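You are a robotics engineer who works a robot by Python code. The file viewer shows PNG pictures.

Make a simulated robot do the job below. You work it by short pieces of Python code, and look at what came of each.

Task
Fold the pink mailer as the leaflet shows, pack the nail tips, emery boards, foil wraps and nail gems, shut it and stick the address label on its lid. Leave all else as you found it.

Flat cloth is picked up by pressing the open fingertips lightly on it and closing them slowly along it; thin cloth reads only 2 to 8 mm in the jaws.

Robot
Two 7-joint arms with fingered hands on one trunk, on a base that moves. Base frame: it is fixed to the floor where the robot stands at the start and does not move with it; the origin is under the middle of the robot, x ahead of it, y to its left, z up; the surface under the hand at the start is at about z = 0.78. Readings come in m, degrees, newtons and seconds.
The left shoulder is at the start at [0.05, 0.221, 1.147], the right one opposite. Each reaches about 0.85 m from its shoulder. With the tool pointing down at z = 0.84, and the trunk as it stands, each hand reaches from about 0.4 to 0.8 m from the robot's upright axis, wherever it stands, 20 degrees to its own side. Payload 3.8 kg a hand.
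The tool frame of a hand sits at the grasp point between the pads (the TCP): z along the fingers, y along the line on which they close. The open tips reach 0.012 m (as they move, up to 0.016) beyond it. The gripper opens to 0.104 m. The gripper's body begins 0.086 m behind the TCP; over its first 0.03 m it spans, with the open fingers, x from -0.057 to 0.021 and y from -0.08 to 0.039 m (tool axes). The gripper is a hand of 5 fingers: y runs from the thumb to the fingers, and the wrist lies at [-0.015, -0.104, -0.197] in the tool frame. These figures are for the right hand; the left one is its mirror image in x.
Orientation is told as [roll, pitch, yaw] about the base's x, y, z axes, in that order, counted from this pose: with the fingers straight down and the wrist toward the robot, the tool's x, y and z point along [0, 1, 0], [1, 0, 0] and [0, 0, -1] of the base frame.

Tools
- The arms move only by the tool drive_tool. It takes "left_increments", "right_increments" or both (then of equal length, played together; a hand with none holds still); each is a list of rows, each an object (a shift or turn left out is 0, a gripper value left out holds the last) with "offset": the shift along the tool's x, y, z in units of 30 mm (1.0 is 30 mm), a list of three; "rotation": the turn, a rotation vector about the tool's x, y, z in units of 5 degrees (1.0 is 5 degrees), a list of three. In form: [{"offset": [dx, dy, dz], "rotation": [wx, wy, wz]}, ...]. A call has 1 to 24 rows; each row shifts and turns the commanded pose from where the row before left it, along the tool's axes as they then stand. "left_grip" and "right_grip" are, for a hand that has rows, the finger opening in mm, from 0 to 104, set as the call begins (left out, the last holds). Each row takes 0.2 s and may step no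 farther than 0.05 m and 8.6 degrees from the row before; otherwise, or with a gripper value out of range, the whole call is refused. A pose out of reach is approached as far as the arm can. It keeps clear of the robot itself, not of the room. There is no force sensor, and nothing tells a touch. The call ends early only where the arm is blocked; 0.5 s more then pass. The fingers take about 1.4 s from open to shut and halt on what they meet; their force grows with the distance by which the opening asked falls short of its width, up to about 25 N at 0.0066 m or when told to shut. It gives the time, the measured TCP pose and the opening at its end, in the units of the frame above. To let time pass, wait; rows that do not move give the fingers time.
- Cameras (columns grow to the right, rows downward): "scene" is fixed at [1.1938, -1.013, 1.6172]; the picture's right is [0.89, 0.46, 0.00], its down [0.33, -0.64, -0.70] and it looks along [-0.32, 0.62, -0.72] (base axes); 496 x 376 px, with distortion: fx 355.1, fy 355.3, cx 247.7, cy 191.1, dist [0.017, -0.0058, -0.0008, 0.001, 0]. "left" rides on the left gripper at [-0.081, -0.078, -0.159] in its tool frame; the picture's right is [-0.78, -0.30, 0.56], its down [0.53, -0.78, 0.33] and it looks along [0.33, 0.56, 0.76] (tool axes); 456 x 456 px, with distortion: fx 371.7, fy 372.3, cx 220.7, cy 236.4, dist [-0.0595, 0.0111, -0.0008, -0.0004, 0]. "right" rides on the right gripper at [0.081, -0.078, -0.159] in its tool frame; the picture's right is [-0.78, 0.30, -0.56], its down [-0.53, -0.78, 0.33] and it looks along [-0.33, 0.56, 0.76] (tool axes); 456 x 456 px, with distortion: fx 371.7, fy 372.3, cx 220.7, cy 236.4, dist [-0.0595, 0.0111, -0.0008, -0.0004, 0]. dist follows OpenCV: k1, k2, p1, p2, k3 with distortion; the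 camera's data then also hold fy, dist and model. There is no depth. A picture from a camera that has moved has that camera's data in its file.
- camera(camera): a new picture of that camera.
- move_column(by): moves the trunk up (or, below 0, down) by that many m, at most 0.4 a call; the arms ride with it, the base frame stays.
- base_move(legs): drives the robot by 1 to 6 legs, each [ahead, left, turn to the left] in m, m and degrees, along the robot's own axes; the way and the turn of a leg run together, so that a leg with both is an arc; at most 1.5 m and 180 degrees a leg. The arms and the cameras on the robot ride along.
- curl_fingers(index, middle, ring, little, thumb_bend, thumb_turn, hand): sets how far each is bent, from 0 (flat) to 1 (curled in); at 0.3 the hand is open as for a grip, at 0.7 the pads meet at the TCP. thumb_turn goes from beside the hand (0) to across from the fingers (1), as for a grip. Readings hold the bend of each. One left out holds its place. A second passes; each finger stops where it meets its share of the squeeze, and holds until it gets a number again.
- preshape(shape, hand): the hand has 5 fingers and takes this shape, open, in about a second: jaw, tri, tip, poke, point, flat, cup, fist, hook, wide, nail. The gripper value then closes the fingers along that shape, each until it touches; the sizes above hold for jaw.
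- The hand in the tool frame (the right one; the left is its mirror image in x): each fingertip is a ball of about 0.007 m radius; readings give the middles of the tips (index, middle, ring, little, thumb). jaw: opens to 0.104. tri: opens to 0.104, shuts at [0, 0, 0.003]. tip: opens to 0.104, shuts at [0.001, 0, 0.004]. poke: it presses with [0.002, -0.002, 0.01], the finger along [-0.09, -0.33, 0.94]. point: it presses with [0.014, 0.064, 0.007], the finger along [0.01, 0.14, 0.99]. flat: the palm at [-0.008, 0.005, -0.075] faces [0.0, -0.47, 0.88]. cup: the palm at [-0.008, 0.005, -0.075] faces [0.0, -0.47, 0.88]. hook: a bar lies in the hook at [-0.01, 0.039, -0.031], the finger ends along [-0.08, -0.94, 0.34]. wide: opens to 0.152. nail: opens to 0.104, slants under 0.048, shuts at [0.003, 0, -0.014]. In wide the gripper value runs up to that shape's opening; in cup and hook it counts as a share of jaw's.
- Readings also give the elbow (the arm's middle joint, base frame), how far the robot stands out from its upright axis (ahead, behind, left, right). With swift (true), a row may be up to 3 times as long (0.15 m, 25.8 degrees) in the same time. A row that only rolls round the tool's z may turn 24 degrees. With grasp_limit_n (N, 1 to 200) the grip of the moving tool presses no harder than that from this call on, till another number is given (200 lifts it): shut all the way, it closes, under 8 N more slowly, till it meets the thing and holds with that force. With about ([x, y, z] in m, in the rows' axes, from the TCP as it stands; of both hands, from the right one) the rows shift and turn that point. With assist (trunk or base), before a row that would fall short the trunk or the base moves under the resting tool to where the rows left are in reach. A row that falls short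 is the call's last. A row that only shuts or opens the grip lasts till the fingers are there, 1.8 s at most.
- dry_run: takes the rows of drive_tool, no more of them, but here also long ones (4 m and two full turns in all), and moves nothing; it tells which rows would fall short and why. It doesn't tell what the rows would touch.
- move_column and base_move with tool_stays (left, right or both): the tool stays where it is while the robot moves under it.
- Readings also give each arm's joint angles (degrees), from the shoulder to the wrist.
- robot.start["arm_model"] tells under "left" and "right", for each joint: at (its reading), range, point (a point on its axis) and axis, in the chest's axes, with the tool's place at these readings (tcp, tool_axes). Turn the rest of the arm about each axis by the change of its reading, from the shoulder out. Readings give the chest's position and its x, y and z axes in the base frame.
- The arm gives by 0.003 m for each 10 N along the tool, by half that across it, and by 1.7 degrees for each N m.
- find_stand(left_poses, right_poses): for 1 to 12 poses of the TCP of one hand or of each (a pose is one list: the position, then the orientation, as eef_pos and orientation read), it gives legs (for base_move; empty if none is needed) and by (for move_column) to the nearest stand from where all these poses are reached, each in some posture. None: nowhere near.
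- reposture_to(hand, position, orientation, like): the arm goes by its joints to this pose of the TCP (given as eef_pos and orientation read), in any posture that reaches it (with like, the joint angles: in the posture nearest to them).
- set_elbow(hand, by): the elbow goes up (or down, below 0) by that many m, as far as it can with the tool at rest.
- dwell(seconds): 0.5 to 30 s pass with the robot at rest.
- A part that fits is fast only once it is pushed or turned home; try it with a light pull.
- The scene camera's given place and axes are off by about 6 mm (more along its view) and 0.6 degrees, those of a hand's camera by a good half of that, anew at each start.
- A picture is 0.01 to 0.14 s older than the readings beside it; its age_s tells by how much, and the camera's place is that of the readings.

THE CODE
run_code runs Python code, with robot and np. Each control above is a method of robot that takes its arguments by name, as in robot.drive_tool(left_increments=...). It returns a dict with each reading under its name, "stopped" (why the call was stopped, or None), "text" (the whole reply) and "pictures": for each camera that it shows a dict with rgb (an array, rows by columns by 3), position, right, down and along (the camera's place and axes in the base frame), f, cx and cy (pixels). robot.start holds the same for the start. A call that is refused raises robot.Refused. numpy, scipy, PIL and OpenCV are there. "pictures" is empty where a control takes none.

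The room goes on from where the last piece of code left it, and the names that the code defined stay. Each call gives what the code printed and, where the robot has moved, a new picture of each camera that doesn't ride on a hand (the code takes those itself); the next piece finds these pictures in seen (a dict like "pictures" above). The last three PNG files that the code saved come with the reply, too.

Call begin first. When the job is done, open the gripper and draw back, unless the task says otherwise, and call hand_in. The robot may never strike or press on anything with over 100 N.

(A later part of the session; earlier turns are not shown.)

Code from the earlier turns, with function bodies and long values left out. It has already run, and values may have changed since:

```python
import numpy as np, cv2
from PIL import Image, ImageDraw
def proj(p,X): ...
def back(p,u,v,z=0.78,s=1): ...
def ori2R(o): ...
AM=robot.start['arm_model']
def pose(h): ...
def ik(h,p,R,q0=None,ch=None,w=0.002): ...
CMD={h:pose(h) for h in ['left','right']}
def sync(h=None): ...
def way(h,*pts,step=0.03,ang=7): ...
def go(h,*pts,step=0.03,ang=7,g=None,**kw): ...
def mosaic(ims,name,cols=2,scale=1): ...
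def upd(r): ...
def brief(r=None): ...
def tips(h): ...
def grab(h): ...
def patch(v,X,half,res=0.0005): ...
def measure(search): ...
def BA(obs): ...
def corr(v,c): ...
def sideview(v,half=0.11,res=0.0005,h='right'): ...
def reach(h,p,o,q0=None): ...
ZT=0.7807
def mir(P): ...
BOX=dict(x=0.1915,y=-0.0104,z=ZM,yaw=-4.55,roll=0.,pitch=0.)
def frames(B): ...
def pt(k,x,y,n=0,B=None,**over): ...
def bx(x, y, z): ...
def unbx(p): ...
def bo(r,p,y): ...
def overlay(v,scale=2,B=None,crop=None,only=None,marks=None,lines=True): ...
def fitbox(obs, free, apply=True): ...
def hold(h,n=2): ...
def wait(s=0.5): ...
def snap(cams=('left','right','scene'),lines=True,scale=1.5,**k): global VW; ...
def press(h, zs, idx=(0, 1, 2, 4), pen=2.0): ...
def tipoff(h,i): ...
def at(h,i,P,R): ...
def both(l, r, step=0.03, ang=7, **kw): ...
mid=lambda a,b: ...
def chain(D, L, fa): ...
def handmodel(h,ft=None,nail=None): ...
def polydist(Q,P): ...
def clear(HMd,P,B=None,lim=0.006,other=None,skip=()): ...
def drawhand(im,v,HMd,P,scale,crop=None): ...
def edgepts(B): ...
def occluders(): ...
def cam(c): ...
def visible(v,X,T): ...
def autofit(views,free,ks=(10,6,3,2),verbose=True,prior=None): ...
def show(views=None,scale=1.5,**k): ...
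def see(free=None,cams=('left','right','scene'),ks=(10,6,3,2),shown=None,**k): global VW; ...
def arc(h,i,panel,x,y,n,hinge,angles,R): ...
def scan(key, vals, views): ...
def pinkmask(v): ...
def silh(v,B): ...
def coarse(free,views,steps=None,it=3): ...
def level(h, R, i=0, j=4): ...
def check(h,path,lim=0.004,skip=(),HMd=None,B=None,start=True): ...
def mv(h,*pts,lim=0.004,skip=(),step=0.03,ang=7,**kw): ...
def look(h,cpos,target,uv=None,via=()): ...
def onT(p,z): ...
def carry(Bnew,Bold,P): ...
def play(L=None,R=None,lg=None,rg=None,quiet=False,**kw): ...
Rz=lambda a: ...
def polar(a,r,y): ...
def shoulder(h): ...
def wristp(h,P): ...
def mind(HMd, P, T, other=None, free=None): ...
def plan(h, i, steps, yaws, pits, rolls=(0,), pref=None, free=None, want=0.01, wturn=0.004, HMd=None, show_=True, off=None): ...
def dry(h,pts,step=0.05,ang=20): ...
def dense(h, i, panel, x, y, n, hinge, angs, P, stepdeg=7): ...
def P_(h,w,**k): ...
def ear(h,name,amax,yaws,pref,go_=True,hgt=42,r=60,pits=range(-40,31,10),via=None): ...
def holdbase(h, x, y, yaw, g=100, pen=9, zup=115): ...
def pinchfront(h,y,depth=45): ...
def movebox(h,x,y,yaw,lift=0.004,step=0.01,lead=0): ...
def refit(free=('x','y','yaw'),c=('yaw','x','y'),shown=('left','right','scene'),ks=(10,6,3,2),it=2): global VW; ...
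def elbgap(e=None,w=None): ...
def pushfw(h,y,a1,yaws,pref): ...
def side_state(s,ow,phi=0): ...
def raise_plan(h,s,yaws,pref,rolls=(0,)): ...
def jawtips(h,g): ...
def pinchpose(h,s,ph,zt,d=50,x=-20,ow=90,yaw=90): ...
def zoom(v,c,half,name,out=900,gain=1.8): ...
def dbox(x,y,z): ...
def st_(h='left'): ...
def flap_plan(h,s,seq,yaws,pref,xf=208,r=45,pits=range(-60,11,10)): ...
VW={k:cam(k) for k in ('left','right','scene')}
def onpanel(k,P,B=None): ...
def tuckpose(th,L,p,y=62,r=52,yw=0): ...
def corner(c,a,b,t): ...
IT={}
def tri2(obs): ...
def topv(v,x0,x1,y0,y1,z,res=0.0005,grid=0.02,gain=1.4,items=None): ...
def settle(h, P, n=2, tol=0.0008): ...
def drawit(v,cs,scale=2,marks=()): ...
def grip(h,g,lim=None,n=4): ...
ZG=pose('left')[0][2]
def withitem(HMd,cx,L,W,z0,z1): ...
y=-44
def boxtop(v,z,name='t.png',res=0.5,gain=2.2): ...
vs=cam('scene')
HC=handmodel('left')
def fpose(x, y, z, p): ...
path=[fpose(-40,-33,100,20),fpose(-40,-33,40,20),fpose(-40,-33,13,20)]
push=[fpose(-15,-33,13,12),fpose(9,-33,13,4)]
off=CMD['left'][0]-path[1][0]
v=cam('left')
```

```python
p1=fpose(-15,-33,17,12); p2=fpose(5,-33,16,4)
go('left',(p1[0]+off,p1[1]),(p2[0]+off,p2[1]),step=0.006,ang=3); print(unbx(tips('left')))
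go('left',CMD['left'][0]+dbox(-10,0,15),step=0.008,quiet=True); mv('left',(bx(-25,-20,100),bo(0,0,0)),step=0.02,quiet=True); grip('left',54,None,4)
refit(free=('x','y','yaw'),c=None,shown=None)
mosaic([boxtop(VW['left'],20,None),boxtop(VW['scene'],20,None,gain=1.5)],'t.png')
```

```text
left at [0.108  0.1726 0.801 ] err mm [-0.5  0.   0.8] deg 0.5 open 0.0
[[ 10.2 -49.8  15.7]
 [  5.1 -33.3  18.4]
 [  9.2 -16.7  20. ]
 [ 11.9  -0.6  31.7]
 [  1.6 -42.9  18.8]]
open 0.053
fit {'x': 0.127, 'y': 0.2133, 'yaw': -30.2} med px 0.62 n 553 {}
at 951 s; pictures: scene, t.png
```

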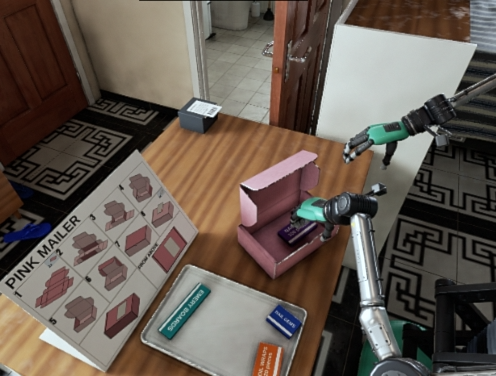

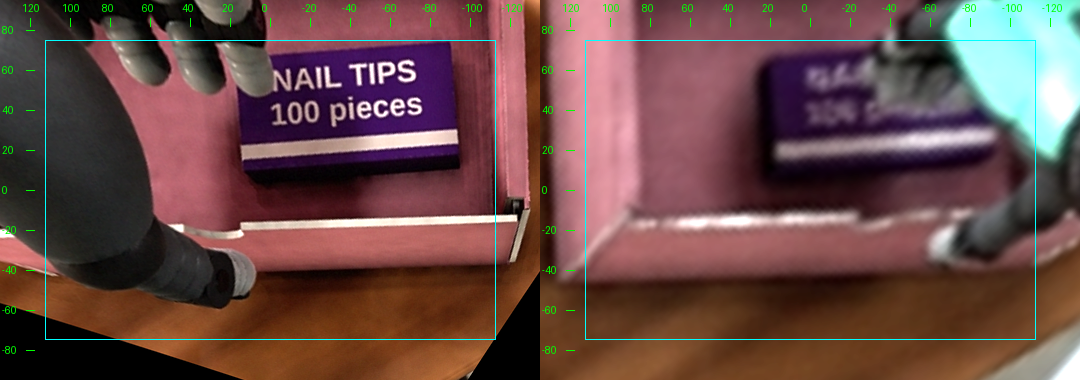

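```python
d=dbox(45,0,0); BOX['x']+=d[0]; BOX['y']+=d[1]
refit(free=('x','y','yaw','lid','tuck'),c=('x','y','yaw'))
mosaic([boxtop(VW['left'],20,None),boxtop(VW['scene'],20,None,gain=1.5)],'t.png'); print(unbx(tips('left')))
```

```text
fit {'x': 0.1618, 'y': 0.1925, 'yaw': -28.4, 'lid': -3.3, 'tuck': 77.5} med px 0.51 n 922 {'lid': 123, 'tuck': 66}
[[ -33.8  -25.8   94.6]
 [ -33.5   -8.9   95.3]
 [ -32.3    8.8  100. ]
 [ -29.6   23.6  110.9]
 [-102.7  -15.8   95.9]]
at 951 s; pictures: hands.png, sc.png, t.png
```

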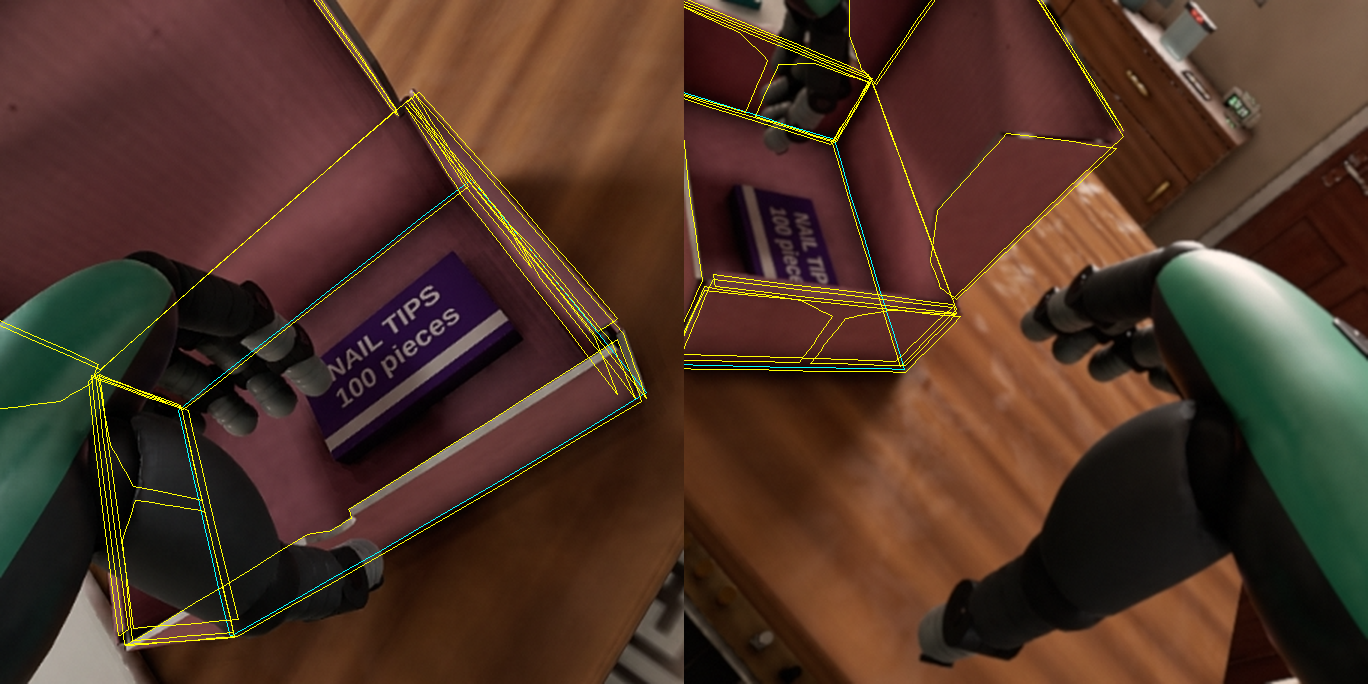

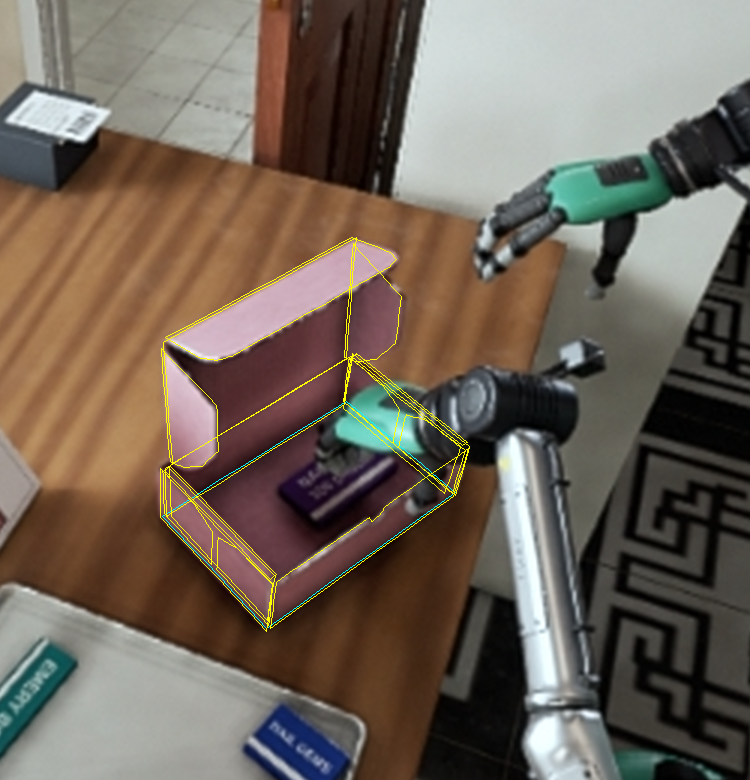

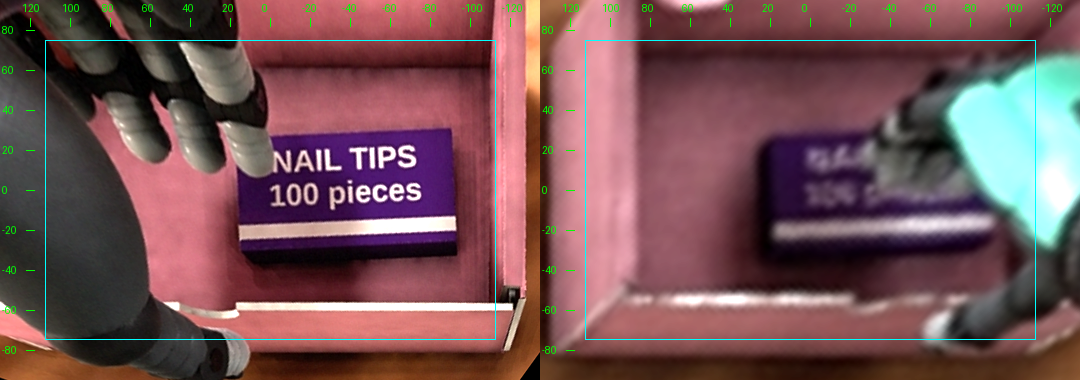

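```python
TIPS_IN=(1.5,-38.5)
c=IT['emery']; Rg=level('left',ori2R([0,0,c[2]])); G=np.array([c[0],c[1]+0.002,0])-Rg@[0.004,0,0]*[1,1,0]
path=[(bx(-75,0,130),bo(0,0,0)),(bx(-75,180,130),bo(0,0,0)),(G+[-0.02,0,0.90],Rg),(G+[0,0,0.825],Rg)]
assert dry('left',path+[(G+[0,0,0.79],Rg)])
mv('left',*path,quiet=True); wait(0.5); sync('left'); print(settle('left',G+[0,0,0.825]))
v=cam('left'); drawit(v,[c],marks=tips('left')).save('l1.png'); print(np.round(tips('left'),4))
```

```text
dry: every row is in reach
[ 0.8 -1.4 -0.7]
[[0.3553 0.4881 0.8204]
 [0.3582 0.5048 0.8211]
 [0.362  0.5222 0.8259]
 [0.3667 0.5364 0.8368]
 [0.2887 0.5084 0.8205]]
at 957 s; pictures: scene, l1.png
```

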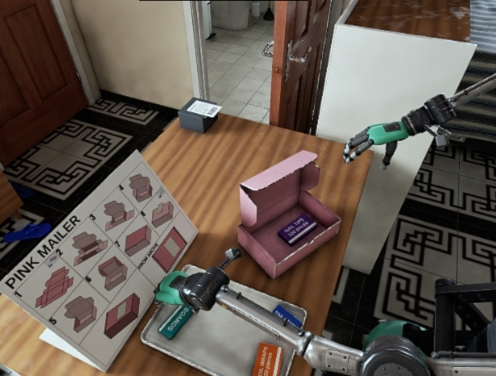

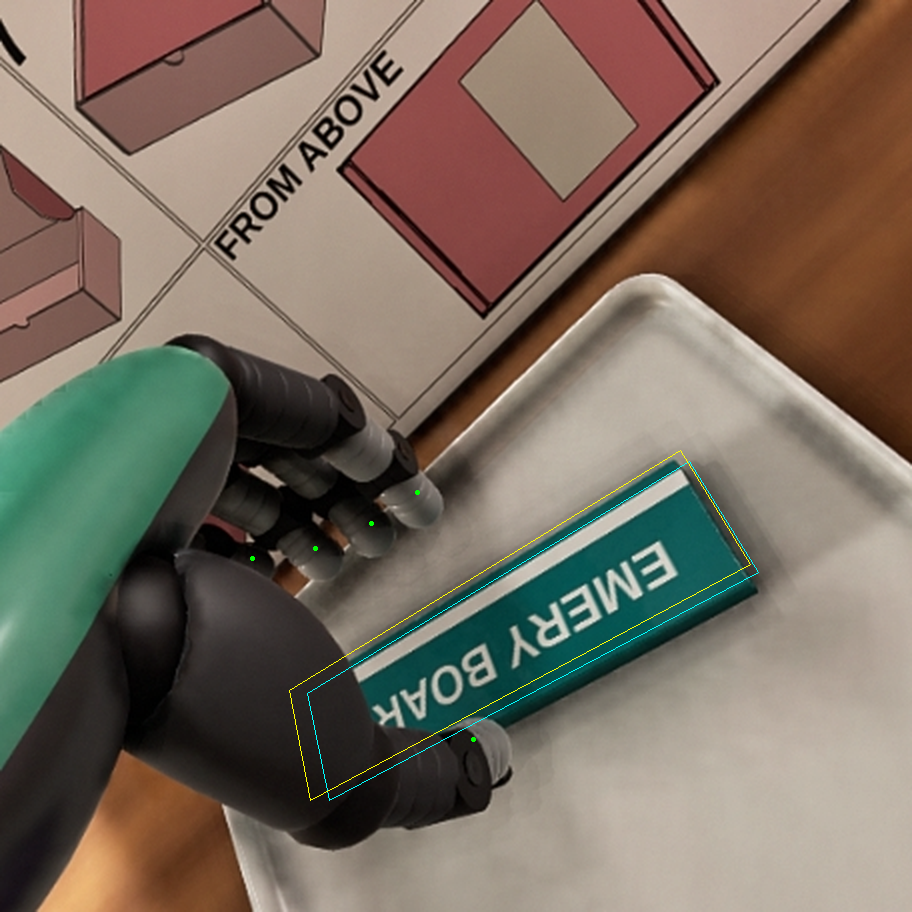

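```python
print(back(v,677,459,0.793,2),back(v,748,575,0.793,2),back(v,758,590,0.784,2),back(v,350,657,0.793,2))
print([np.round(corner(c,a,b,1),4) for a,b in ((1,-1),(-1,-1))])
zoom(v,corner(c,0,-1,1),60,'z.png',gain=1.6);
```

```text
[0.3238 0.4294 0.793 ] [0.2874 0.4365 0.793 ] [0.2859 0.4373 0.784 ] [0.3477 0.5464 0.793 ]
[array([0.3263, 0.4271, 0.7909]), array([0.2897, 0.4343, 0.7909])]
at 957 s; pictures: z.png
```

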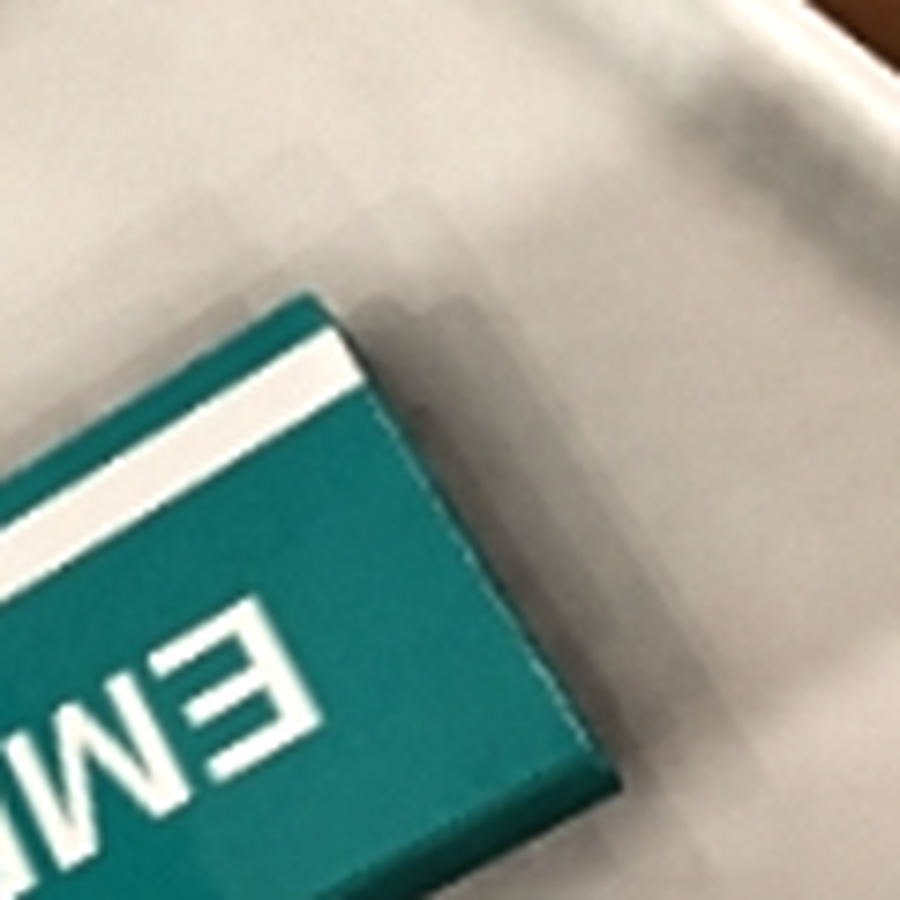

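```python
def lowertips(h,z,n=5):
    for i in range(n):
        e=tips(h)[[0,1,4],2].min()-z
        if e<0.0005: break
        go(h,CMD[h][0]-[0,0,min(e,0.03) if i==0 else min(e,0.002)],step=0.007,quiet=True)
    print('tips',np.round(tips(h)[[0,1,4]],4).tolist(),'err',np.round((pose(h)[0]-CMD[h][0])*1000,1))
go('left',CMD['left'][0]+[-0.0035,0.001,0],quiet=True)
lowertips('left',0.7912)
grip('left',0,10,5); print(np.round(tips('left'),4))
ZG=pose('left')[0][2]
go('left',CMD['left'][0]+[0,0,0.02],step=0.006,quiet=True); go('left',CMD['left'][0]+[-0.04,0,0.08],step=0.02)
v=cam('left'); drawit(v,[],marks=tips('left')).save('l1.png')
```

```text
tips [[0.3514, 0.4902, 0.7917], [0.3543, 0.5069, 0.7924], [0.2831, 0.5109, 0.7912]] err [-1.7  1.3  0.6]
open 0.0323
[[0.3365 0.4927 0.7927]
 [0.3414 0.51   0.7923]
 [0.344  0.5261 0.7947]
 [0.3432 0.5413 0.8081]
 [0.2886 0.5087 0.7918]]
left at [0.2793 0.5037 0.8946] err mm [-1.1  1.8 -0.4] deg 0.2 open 0.0315
at 964 s; pictures: scene, l1.png
```

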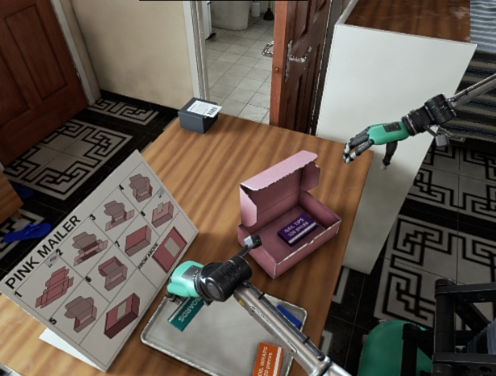

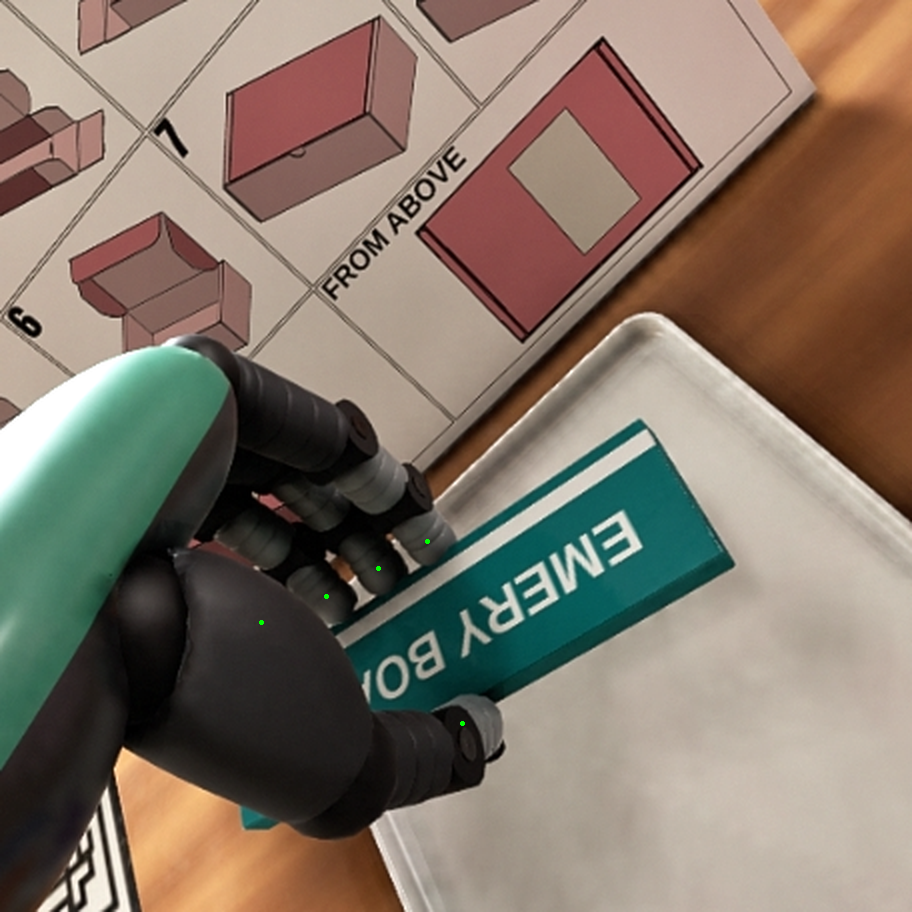

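```python
p,R=pose('left'); zt=p[2]-(ZG-0.795)
print(ZG,[np.round(R.T@(back(v,u,w,zt,2)-p)*1000,1) for u,w in ((640,420),(727,549),(343,637))], np.round(R.T@(back(v,243,828,zt-0.011,2)-p)*1000,1))
HMi=withitem(handmodel('left'),0.004,0.152,0.038,-0.002,0.012)
R_=Rz(BOX['yaw']-IT['emery'][2])@Rg; y=-22; x=2
path=[(bx(-75,200,135),R_),(bx(-75,y+10,135),R_),(bx(-10,y,120),R_),(bx(x,y,80),R_),(bx(x,y,48),R_)]
print(check('left',way('left',*path),lim=0.008,HMd=HMi)); assert dry('left',path)
go('left',*path[:3],step=0.02,ang=5); go('left',*path[3:],step=0.012)
print(settle('left',bx(x,y,48)))
refit(free=('x','y','yaw'),c=None)
mosaic([boxtop(VW['left'],47,None),boxtop(VW['scene'],47,None,gain=1.5)],'t.png')
```

```text
0.7957 [array([-70.6,  13.8,   0.6]), array([-72.5, -24. ,  -0.2]), array([26.4,  6.7,  1. ])] [ 84.9 -23.9  11.6]
{}
dry: every row is in reach
left at [0.1416 0.1782 0.9027] err mm [-0.9  0.3  2. ] deg 0.5 open 0.0317
left at [0.1535 0.1703 0.8297] err mm [ 0.4 -1.9  1. ] deg 0.7 open 0.0317
[ 0.6  1.7 -0.4]
fit {'x': 0.1623, 'y': 0.1925, 'yaw': -28.5} med px 0.51 n 728 {}
at 972 s; pictures: scene, hands.png, sc.png, t.png
```

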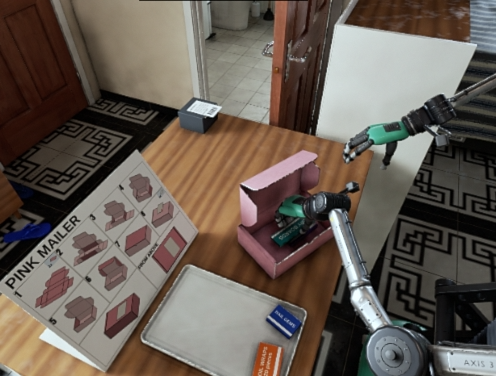

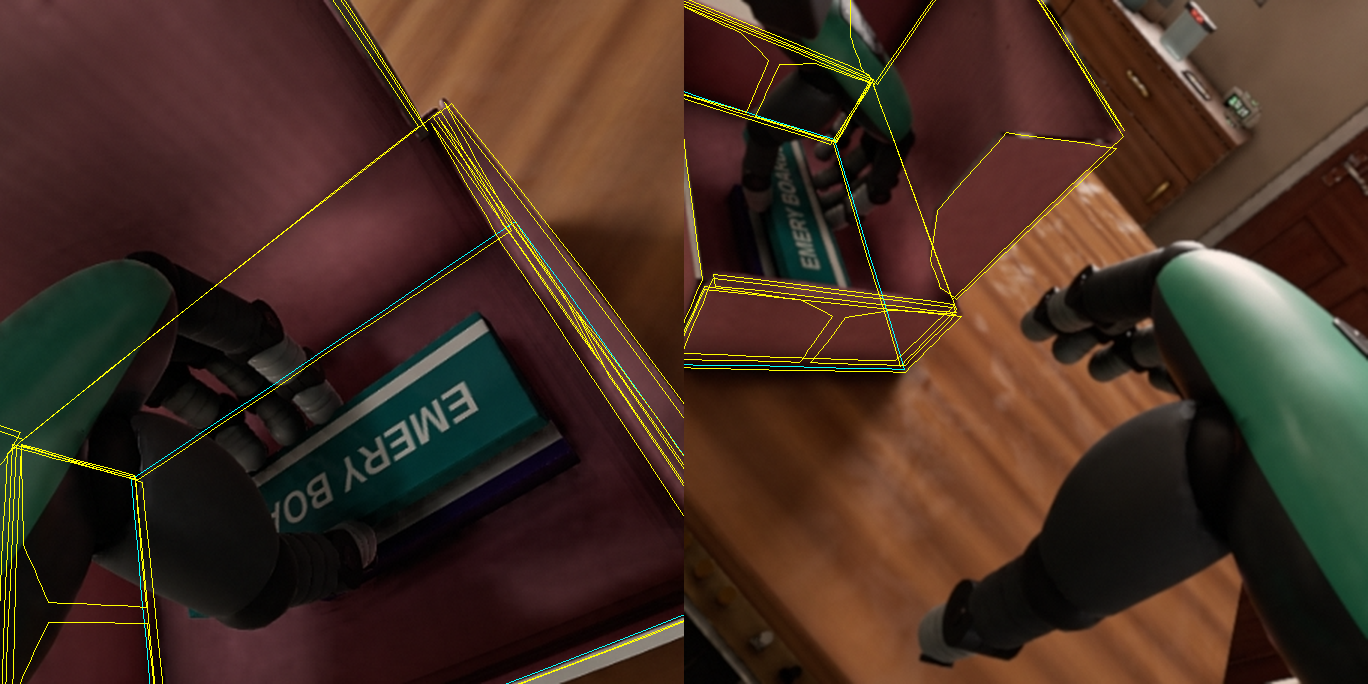

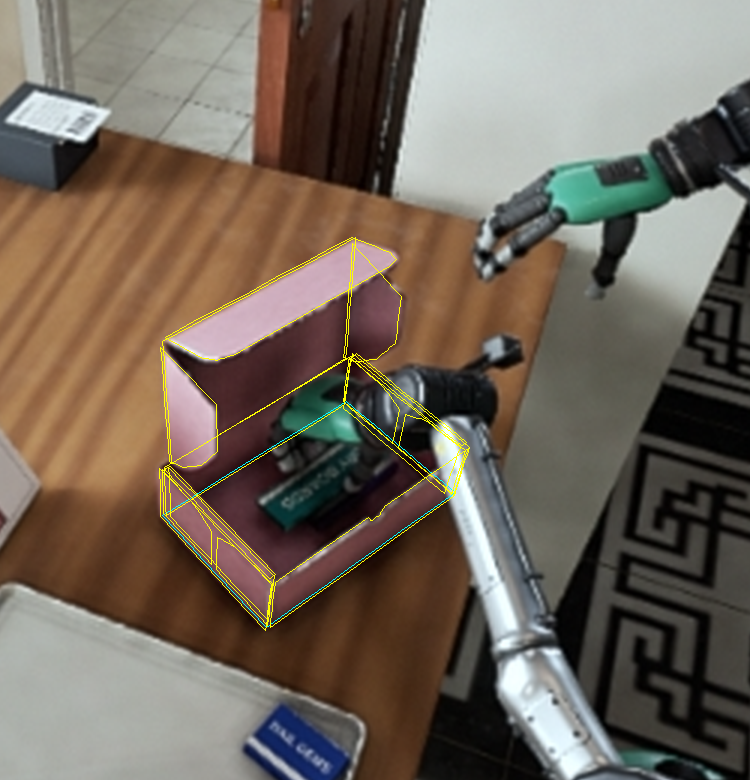

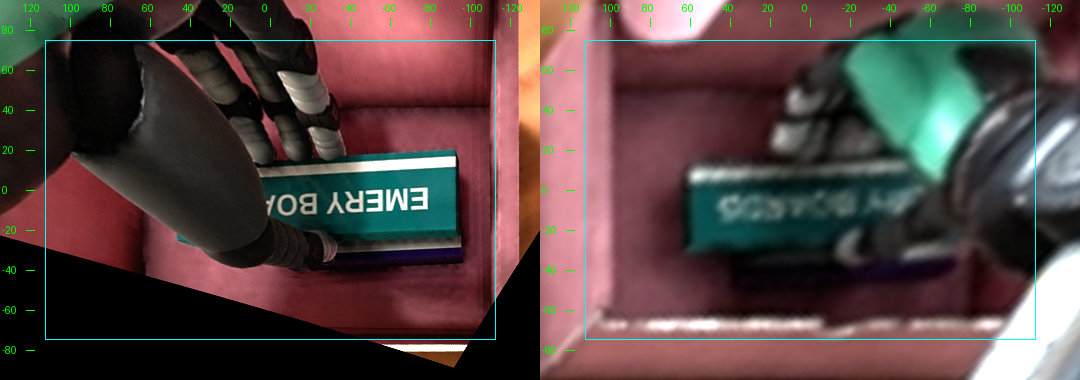

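```python
go('left',CMD['left'][0]+dbox(4,-1,0),quiet=True)
go('left',CMD['left'][0]-[0,0,pose('left')[0][2]-(ZT+0.0335)],step=0.004); print(unbx(pose('left')[0]),unbx(tips('left'))[[0,1,4]].tolist())
grip('left',48,None,4)
go('left',CMD['left'][0]+dbox(0,0,25),step=0.008,quiet=True); mv('left',bx(-30,y,115),step=0.02,quiet=True); wait(0.5)
refit(free=('x','y','yaw'),c=None,shown=None)
mosaic([boxtop(VW['left'],32,None),boxtop(VW['scene'],32,None,gain=1.5)],'t.png')
```

```text
left at [0.1567 0.1695 0.8151] err mm [ 0.4 -0.5  2. ] deg 0.7 open 0.0321
[  6.1 -22.9  34.4] [[27.3, -29.5, 31.1], [27.7, -12.7, 30.9], [-23.1, -25.1, 30.6]]
open 0.0472
fit {'x': 0.1615, 'y': 0.1936, 'yaw': -28.5} med px 0.52 n 866 {}
at 979 s; pictures: scene, t.png
```

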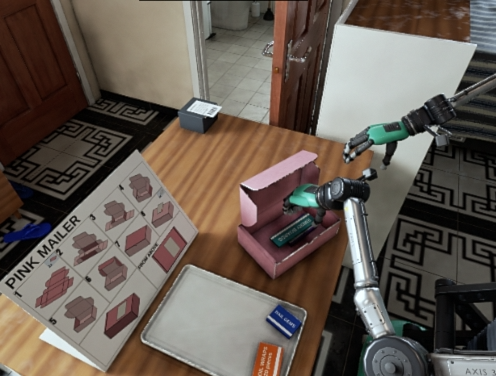

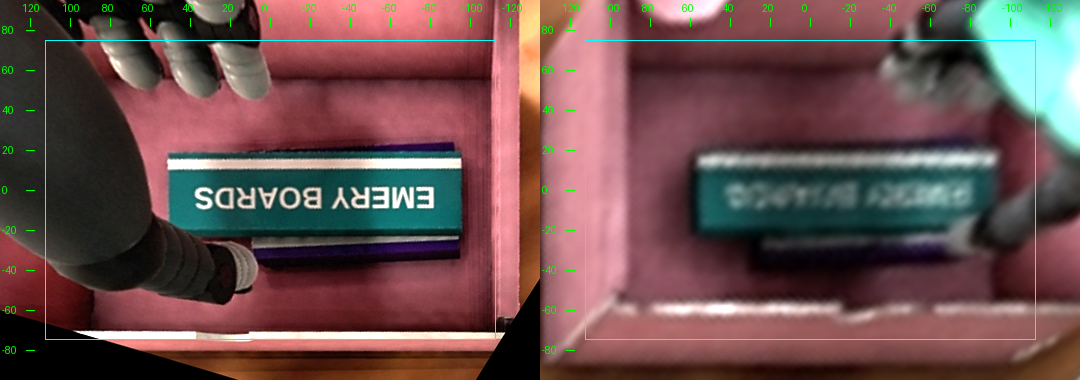

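```python
grip('left',64,None,3)
c=IT['foil']; Rg=level('left',ori2R([0,0,c[2]])); G=np.array([c[0],c[1],0])+Rz(c[2])@[0.004,-0.018,0]
path=[(bx(-75,0,135),bo(0,0,0)),(bx(-75,180,135),bo(0,0,10)),(G+[0,0,0.89],Rg),(G+[0,0,0.825],Rg)]
assert dry('left',path+[(G+[0,0,0.79],Rg)])
mv('left',*path,quiet=True); wait(0.5); sync('left'); print(settle('left',G+[0,0,0.825]))
v=cam('left'); drawit(v,[c,IT['gems']],marks=tips('left')).save('l1.png'); print(np.round(tips('left'),4))
topv(v,0.02,0.16,0.38,0.60,0.793,res=0.00025,grid=0.01,items=[c,IT['gems']]).save('t.png')
```

```text
open 0.0648
dry: every row is in reach
[0.3 0.4 0.7]
[[0.1361 0.5271 0.8222]
 [0.1337 0.5441 0.8225]
 [0.1296 0.5603 0.8254]
 [0.131  0.5757 0.8382]
 [0.0572 0.5198 0.822 ]]
at 986 s; pictures: scene, l1.png, t.png
```

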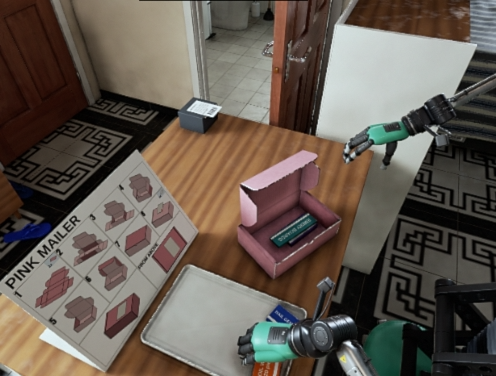

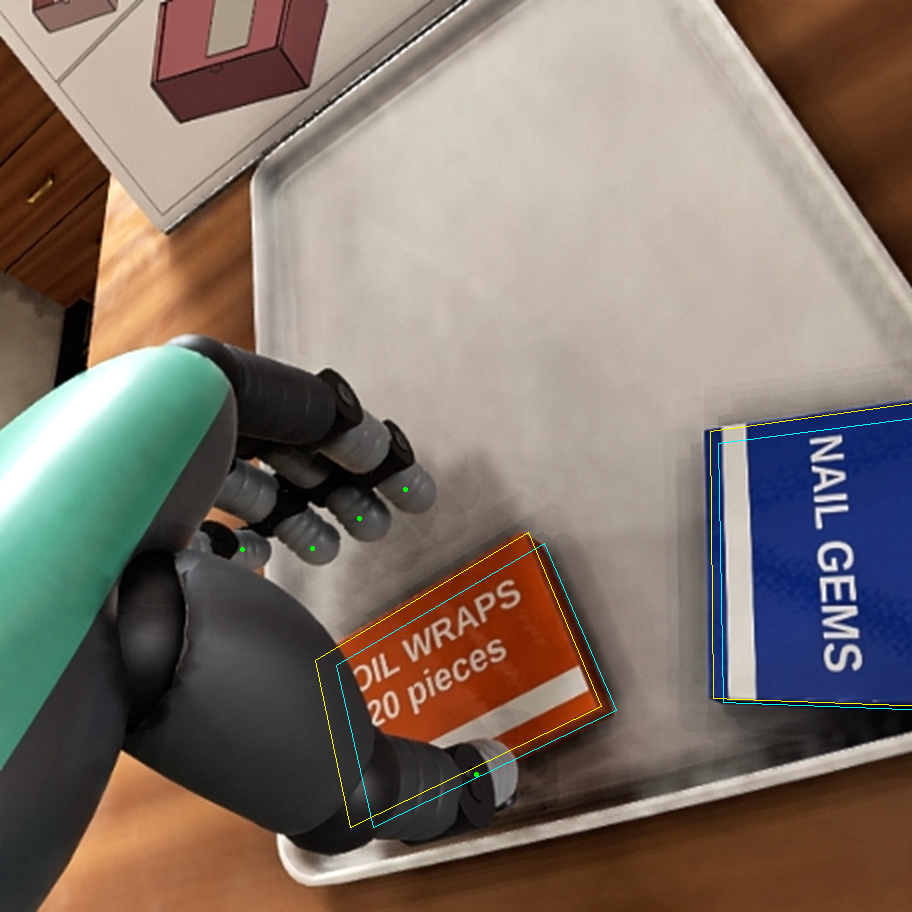

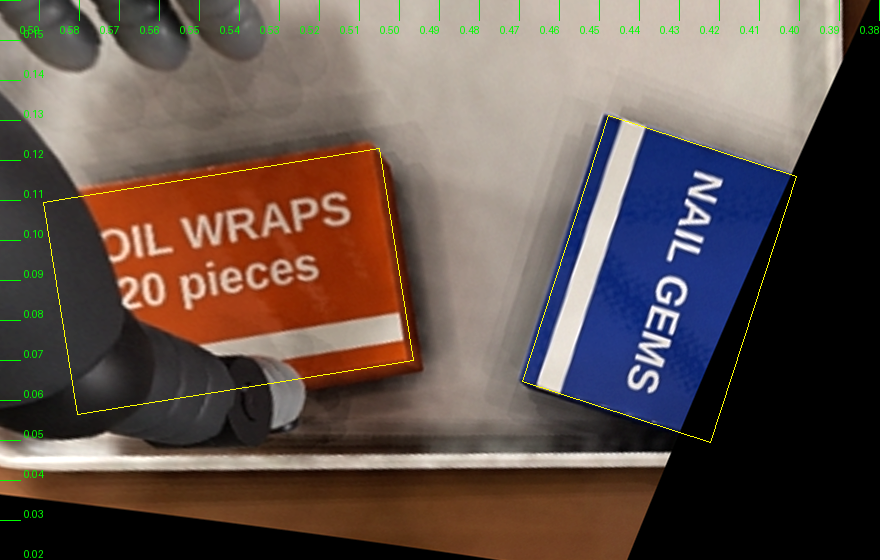

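```python
go('left',CMD['left'][0]-[0,0,0.018],step=0.006,quiet=True); t=tips('left'); print(np.round(t[4],4))
go('left',CMD['left'][0]+[0.057-t[4,0],0,0],quiet=True)
lowertips('left',0.7914)
grip('left',0,10,5); print(np.round(tips('left'),4))
ZG=pose('left')[0][2]
go('left',CMD['left'][0]+[0.003,0,0.02],step=0.006,quiet=True); go('left',CMD['left'][0]+[0.01,0,0.08],step=0.02)
v=cam('left'); drawit(v,[],marks=tips('left')).save('l1.png')
```

```text
[0.0576 0.5206 0.8022]
tips [[0.1359, 0.5291, 0.7921], [0.1335, 0.5461, 0.7924], [0.057, 0.5216, 0.7919]] err [-0.1  2.6  0.6]
open 0.0471
[[0.1254 0.5248 0.7925]
 [0.1222 0.5417 0.792 ]
 [0.12   0.5584 0.7963]
 [0.1123 0.5716 0.8078]
 [0.0598 0.5196 0.7928]]
left at [0.1084 0.527  0.8966] err mm [-1.2  1.5  1.6] deg 0.2 open 0.0462
at 992 s; pictures: scene, l1.png
```

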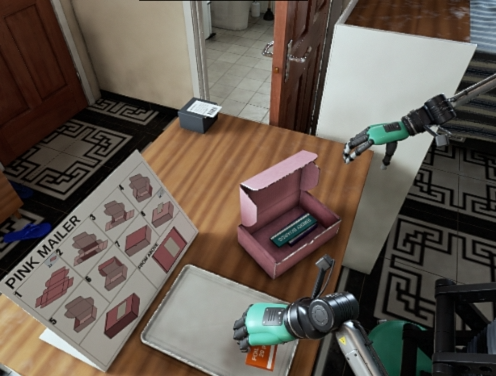

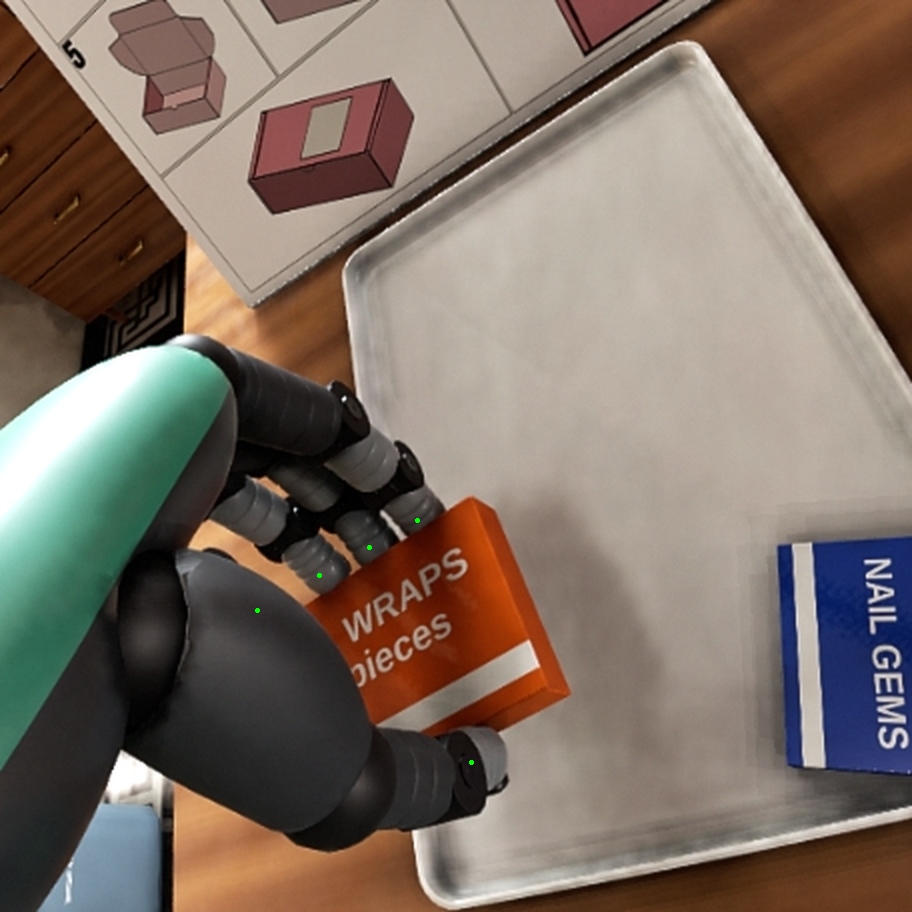

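```python
p,R=pose('left'); zt=p[2]-(ZG-0.796)
print(ZG,[np.round(R.T@(back(v,u,w,zt,2)-p)*1000,1) for u,w in ((471,497),(551,686),(308,604))])
HMi=withitem(handmodel('left'),0.02,0.086,0.054,-0.002,0.012)
R_=Rz(BOX['yaw']-IT['foil'][2])@Rg; y=-71; x=3
path=[(bx(-75,200,135),R_),(bx(-75,y+10,135),R_),(bx(-10,y,120),R_),(bx(x,y,85),R_),(bx(x,y,58),R_)]
print(check('left',way('left',*path),lim=0.008,HMd=HMi)); assert dry('left',path)
go('left',*path[:3],step=0.02,ang=5); go('left',*path[3:],step=0.012)
print(settle('left',bx(x,y,58)))
refit(free=('x','y','yaw'),c=None,shown=('right',))
mosaic([boxtop(VW['left'],58,None),boxtop(VW['scene'],58,None,gain=1.5)],'t.png')
```

```text
0.796 [array([-24.5,  23.7,   0.7]), array([-25.8, -30.1,  -0.3]), array([34.1, 23.3,  0. ])]
{}
dry: every row is in reach
left at [0.1174 0.1362 0.9   ] err mm [-1.4  0.3 -0.7] deg 0.3 open 0.0464
left at [0.129  0.1297 0.8375] err mm [-1.2 -0.  -1.2] deg 0.3 open 0.0464
[-0.1 -1.   1.5]
fit {'x': 0.1634, 'y': 0.1931, 'yaw': -28.8} med px 0.52 n 776 {}
at 1001 s; pictures: scene, hands.png, t.png
```

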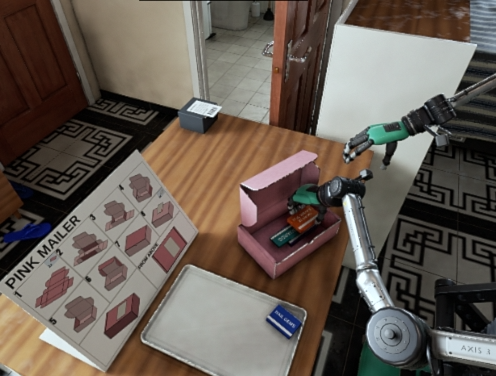

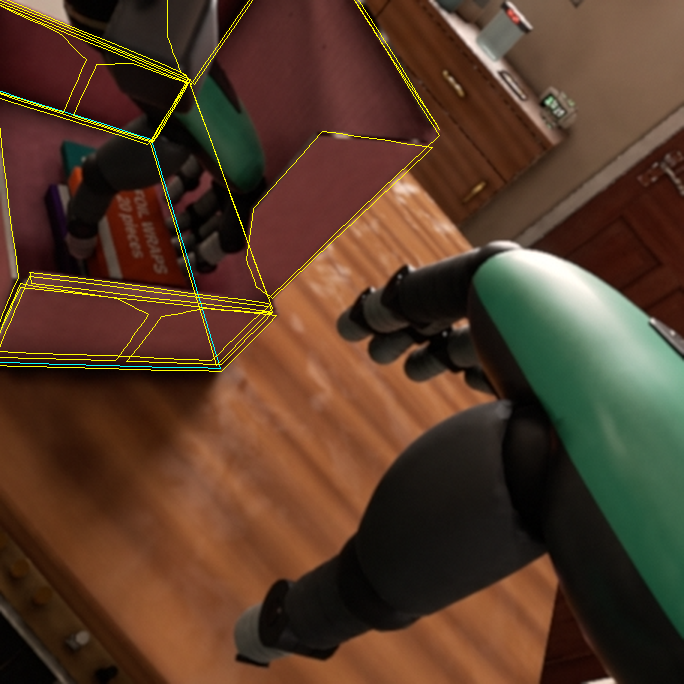

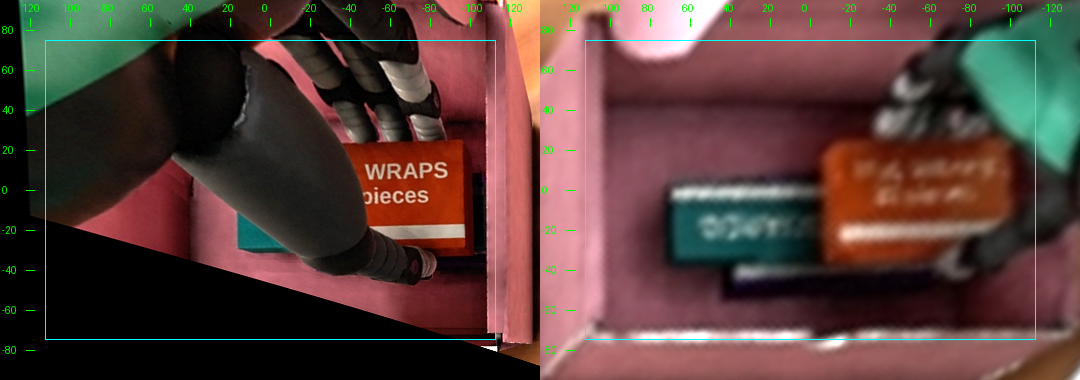

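```python
go('left',CMD['left'][0]+dbox(2,2,0),quiet=True)
go('left',CMD['left'][0]-[0,0,pose('left')[0][2]-(ZT+0.043)],step=0.004); print(unbx(pose('left')[0]),unbx(tips('left'))[[0,1,4]].tolist())
grip('left',64,None,4)
go('left',CMD['left'][0]+dbox(0,0,22),step=0.008,quiet=True); mv('left',bx(-15,-50,100),bx(-40,-20,125),step=0.02,quiet=True); wait(0.5)
refit(free=('x','y','yaw'),c=None,shown=None)
mosaic([boxtop(VW['left'],42,None),boxtop(VW['scene'],42,None,gain=1.5)],'t.png')
```

```text
left at [0.1322 0.132  0.8251] err mm [-1.6  2.8  0.9] deg 0.3 open 0.0464
[  2.2 -68.6  44.4] [[31.2, -74.5, 40.7], [30.9, -58.5, 41.3], [-33.3, -68.5, 40.7]]
open 0.0643
fit {'x': 0.1623, 'y': 0.1924, 'yaw': -28.5} med px 0.51 n 899 {}
at 1008 s; pictures: scene, t.png
```

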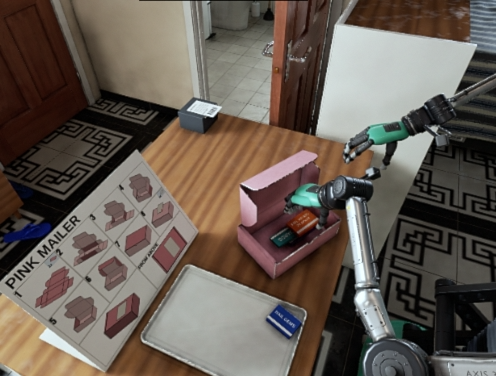

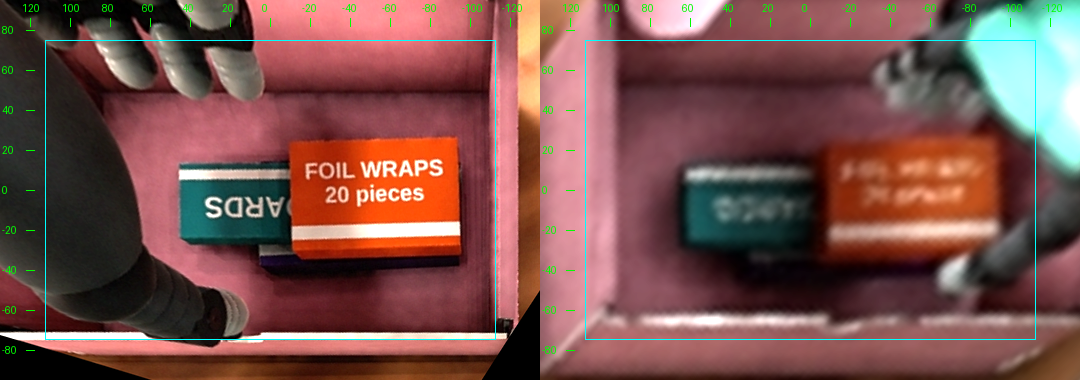

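```python
c=IT['gems']
mv('left',(bx(-75,0,135),bo(0,0,0)),(bx(-75,180,135),bo(0,0,10)),quiet=True)
v=look('left',np.array([0.05,0.43,1.03]),np.array([0.09,0.425,0.79]),uv=(300,150))
topv(v,0.02,0.16,0.36,0.50,0.7925,res=0.0002,grid=0.01,items=[c]).save('t.png'); brief()
Rg=ori2R([0,0,72]); G=np.array([c[0],c[1],0.795])
for P in ((G,Rg),(bx(0,-50,55),bo(0,0,0)),(bx(0,26,45),bo(0,0,0))):
    q,e,a,pts=ik('right',*P); print(np.round(q),round(e,3),round(a,1),np.round(pts[3],2))
print(AM['right']['range'])
```

```text
t 1012.7 stopped None base [-0.405  0.258  2.3  ] chest [-0.397  0.254  1.163]
  left [0.0433 0.5047 0.8508] [-3.  30.6 -6.9] open 0.0648 q [50.3, 51.2, -44.9, 102.7, 63.1, -93.5, 30.5] elb [-0.227  0.699  1.027]
  right [ 0.0218 -0.0196  0.9513] [ -0.1 -14.9  24.8] open 0.0946 q [28.5, 117.6, -40.9, 138.2, 54.5, -11.1, 46.4] elb [-0.364 -0.236  1.274]
[ 66.   5. -75.  70.  63. -53. -11.] 0.0 0.0 [-0.1   0.05  1.01]
[ 58.  33. -65. 102.  21. -97.  86.] 0.0 0.0 [-0.14 -0.09  1.  ]
[ 63.  18. -68.  85.  20. -94.  86.] 0.0 0.0 [-0.11 -0.02  1.01]
[[-66.0, 170.0], [-23.0, 147.0], [-147.0, 147.0], [2.0, 144.0], [-164.0, 164.0], [-115.0, 115.0], [-172.0, 172.0]]
at 1013 s; pictures: scene, t.png
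```

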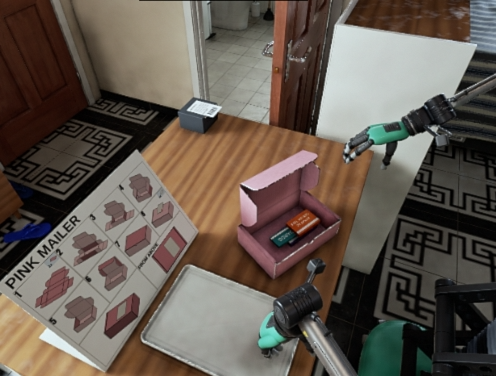

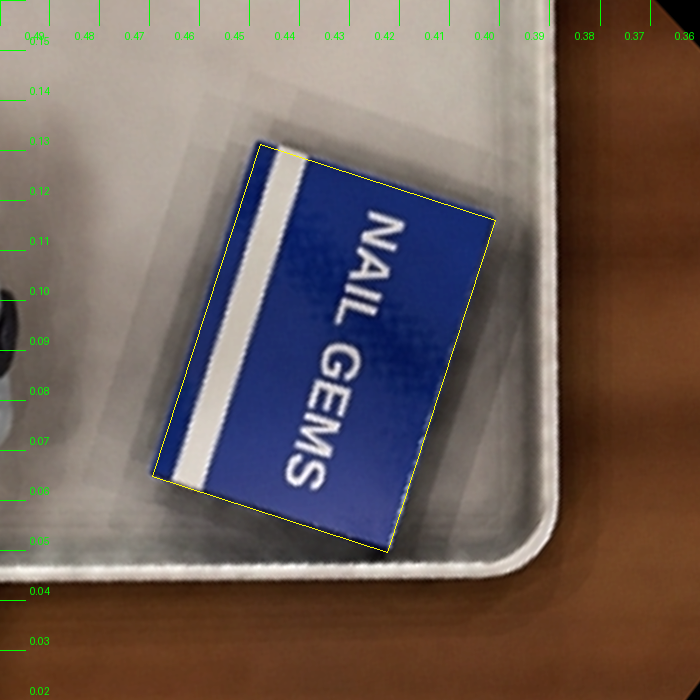

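```python
mv('left',CMD['left'][0]+[0,0.02,0.08],(np.array([0.0,0.70,0.97]),ori2R([0,-5,-45])),quiet=True)
grip('right',64,None,3)
Rg=level('right',ori2R([0,0,72])); th=Rg@tipoff('right',4); G=np.array([0.072,0.403,0])-th*[1,1,0]
path=[(np.array([0.02,0.2,0.95]),ori2R([0,-5,50])),(G+[-0.02,0,0.92],Rg),(G+[0,0,0.825],Rg)]
assert dry('right',path+[(G+[0,0,0.79],Rg)])
mv('right',*path,quiet=True); wait(0.5); sync('right'); print(settle('right',G+[0,0,0.825]))
v=cam('right'); vl=cam('left'); mosaic([drawit(v,[c],1.6,marks=tips('right')),drawit(vl,[c],1.6,marks=tips('right'))],'l1.png'); print(np.round(tips('right'),4))
```

```text
open 0.0651
dry: every row is in reach
NOTE: ['right hand out of reach, approached as far as the arm can: row 6 (row 6: joint 1, 2 at its end (1 is at the shoulder); short by 0.016 m and 1.0 degrees)']
STOPPED: None
right [0.0427 0.3158 0.9339] [-0.1 -3.4 61.1]
Traceback (most recent call last):
  File "code169", line 6, in <module>
    mv('right',*path,quiet=True); wait(0.5); sync('right'); print(settle('right',G+[0,0,0.825]))
    ~~^^^^^^^^^^^^^^^^^^^^^^^^^^
  File "code65", line 20, in play
    r=_play(L=L[i:j] if L else None,R=R[i:j],lg=lg,rg=rg,quiet=quiet or j<len(R),**kw); i=j
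RuntimeError: move fell short
at 1021 s; pictures: scene
```

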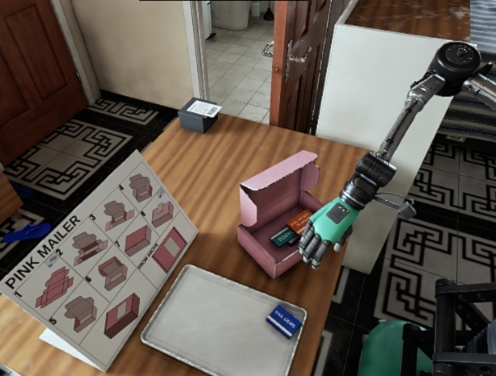

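```python
brief()
for i in range(3):
    r=upd(robot.set_elbow(hand='right',by=-0.1)); print(r['right_joint angles'],np.round(r['right_elbow'],3),round(elbgap(),3))
    if r['right_elbow'][2]<1.12: break
sync('right')
```

```text
t 1021.2 stopped None base [-0.405  0.258  2.3  ] chest [-0.399  0.255  1.164]
  left [0.0023 0.7012 0.9699] [ -0.1  -5.1 -45.1] open 0.0648 q [43.6, 105.5, -46.4, 102.4, 137.5, -52.9, -62.2] elb [-0.396  0.764  1.218]
  right [0.0427 0.3158 0.9339] [-0.1 -3.4 61.1] open 0.065 q [-66.6, 146.6, 67.3, 113.0, 78.1, -34.7, 28.9] elb [-0.094 -0.093  1.222]
[-66.6, 146.6, 67.2, 113.0, 78.1, -34.7, 28.9] [-0.094 -0.093  1.222] 0.17
[-66.6, 146.6, 67.2, 113.0, 78.1, -34.7, 28.9] [-0.094 -0.093  1.222] 0.17
[-66.6, 146.6, 67.2, 113.0, 78.1, -34.7, 28.9] [-0.094 -0.093  1.222] 0.17
at 1023 s; pictures: scene
```

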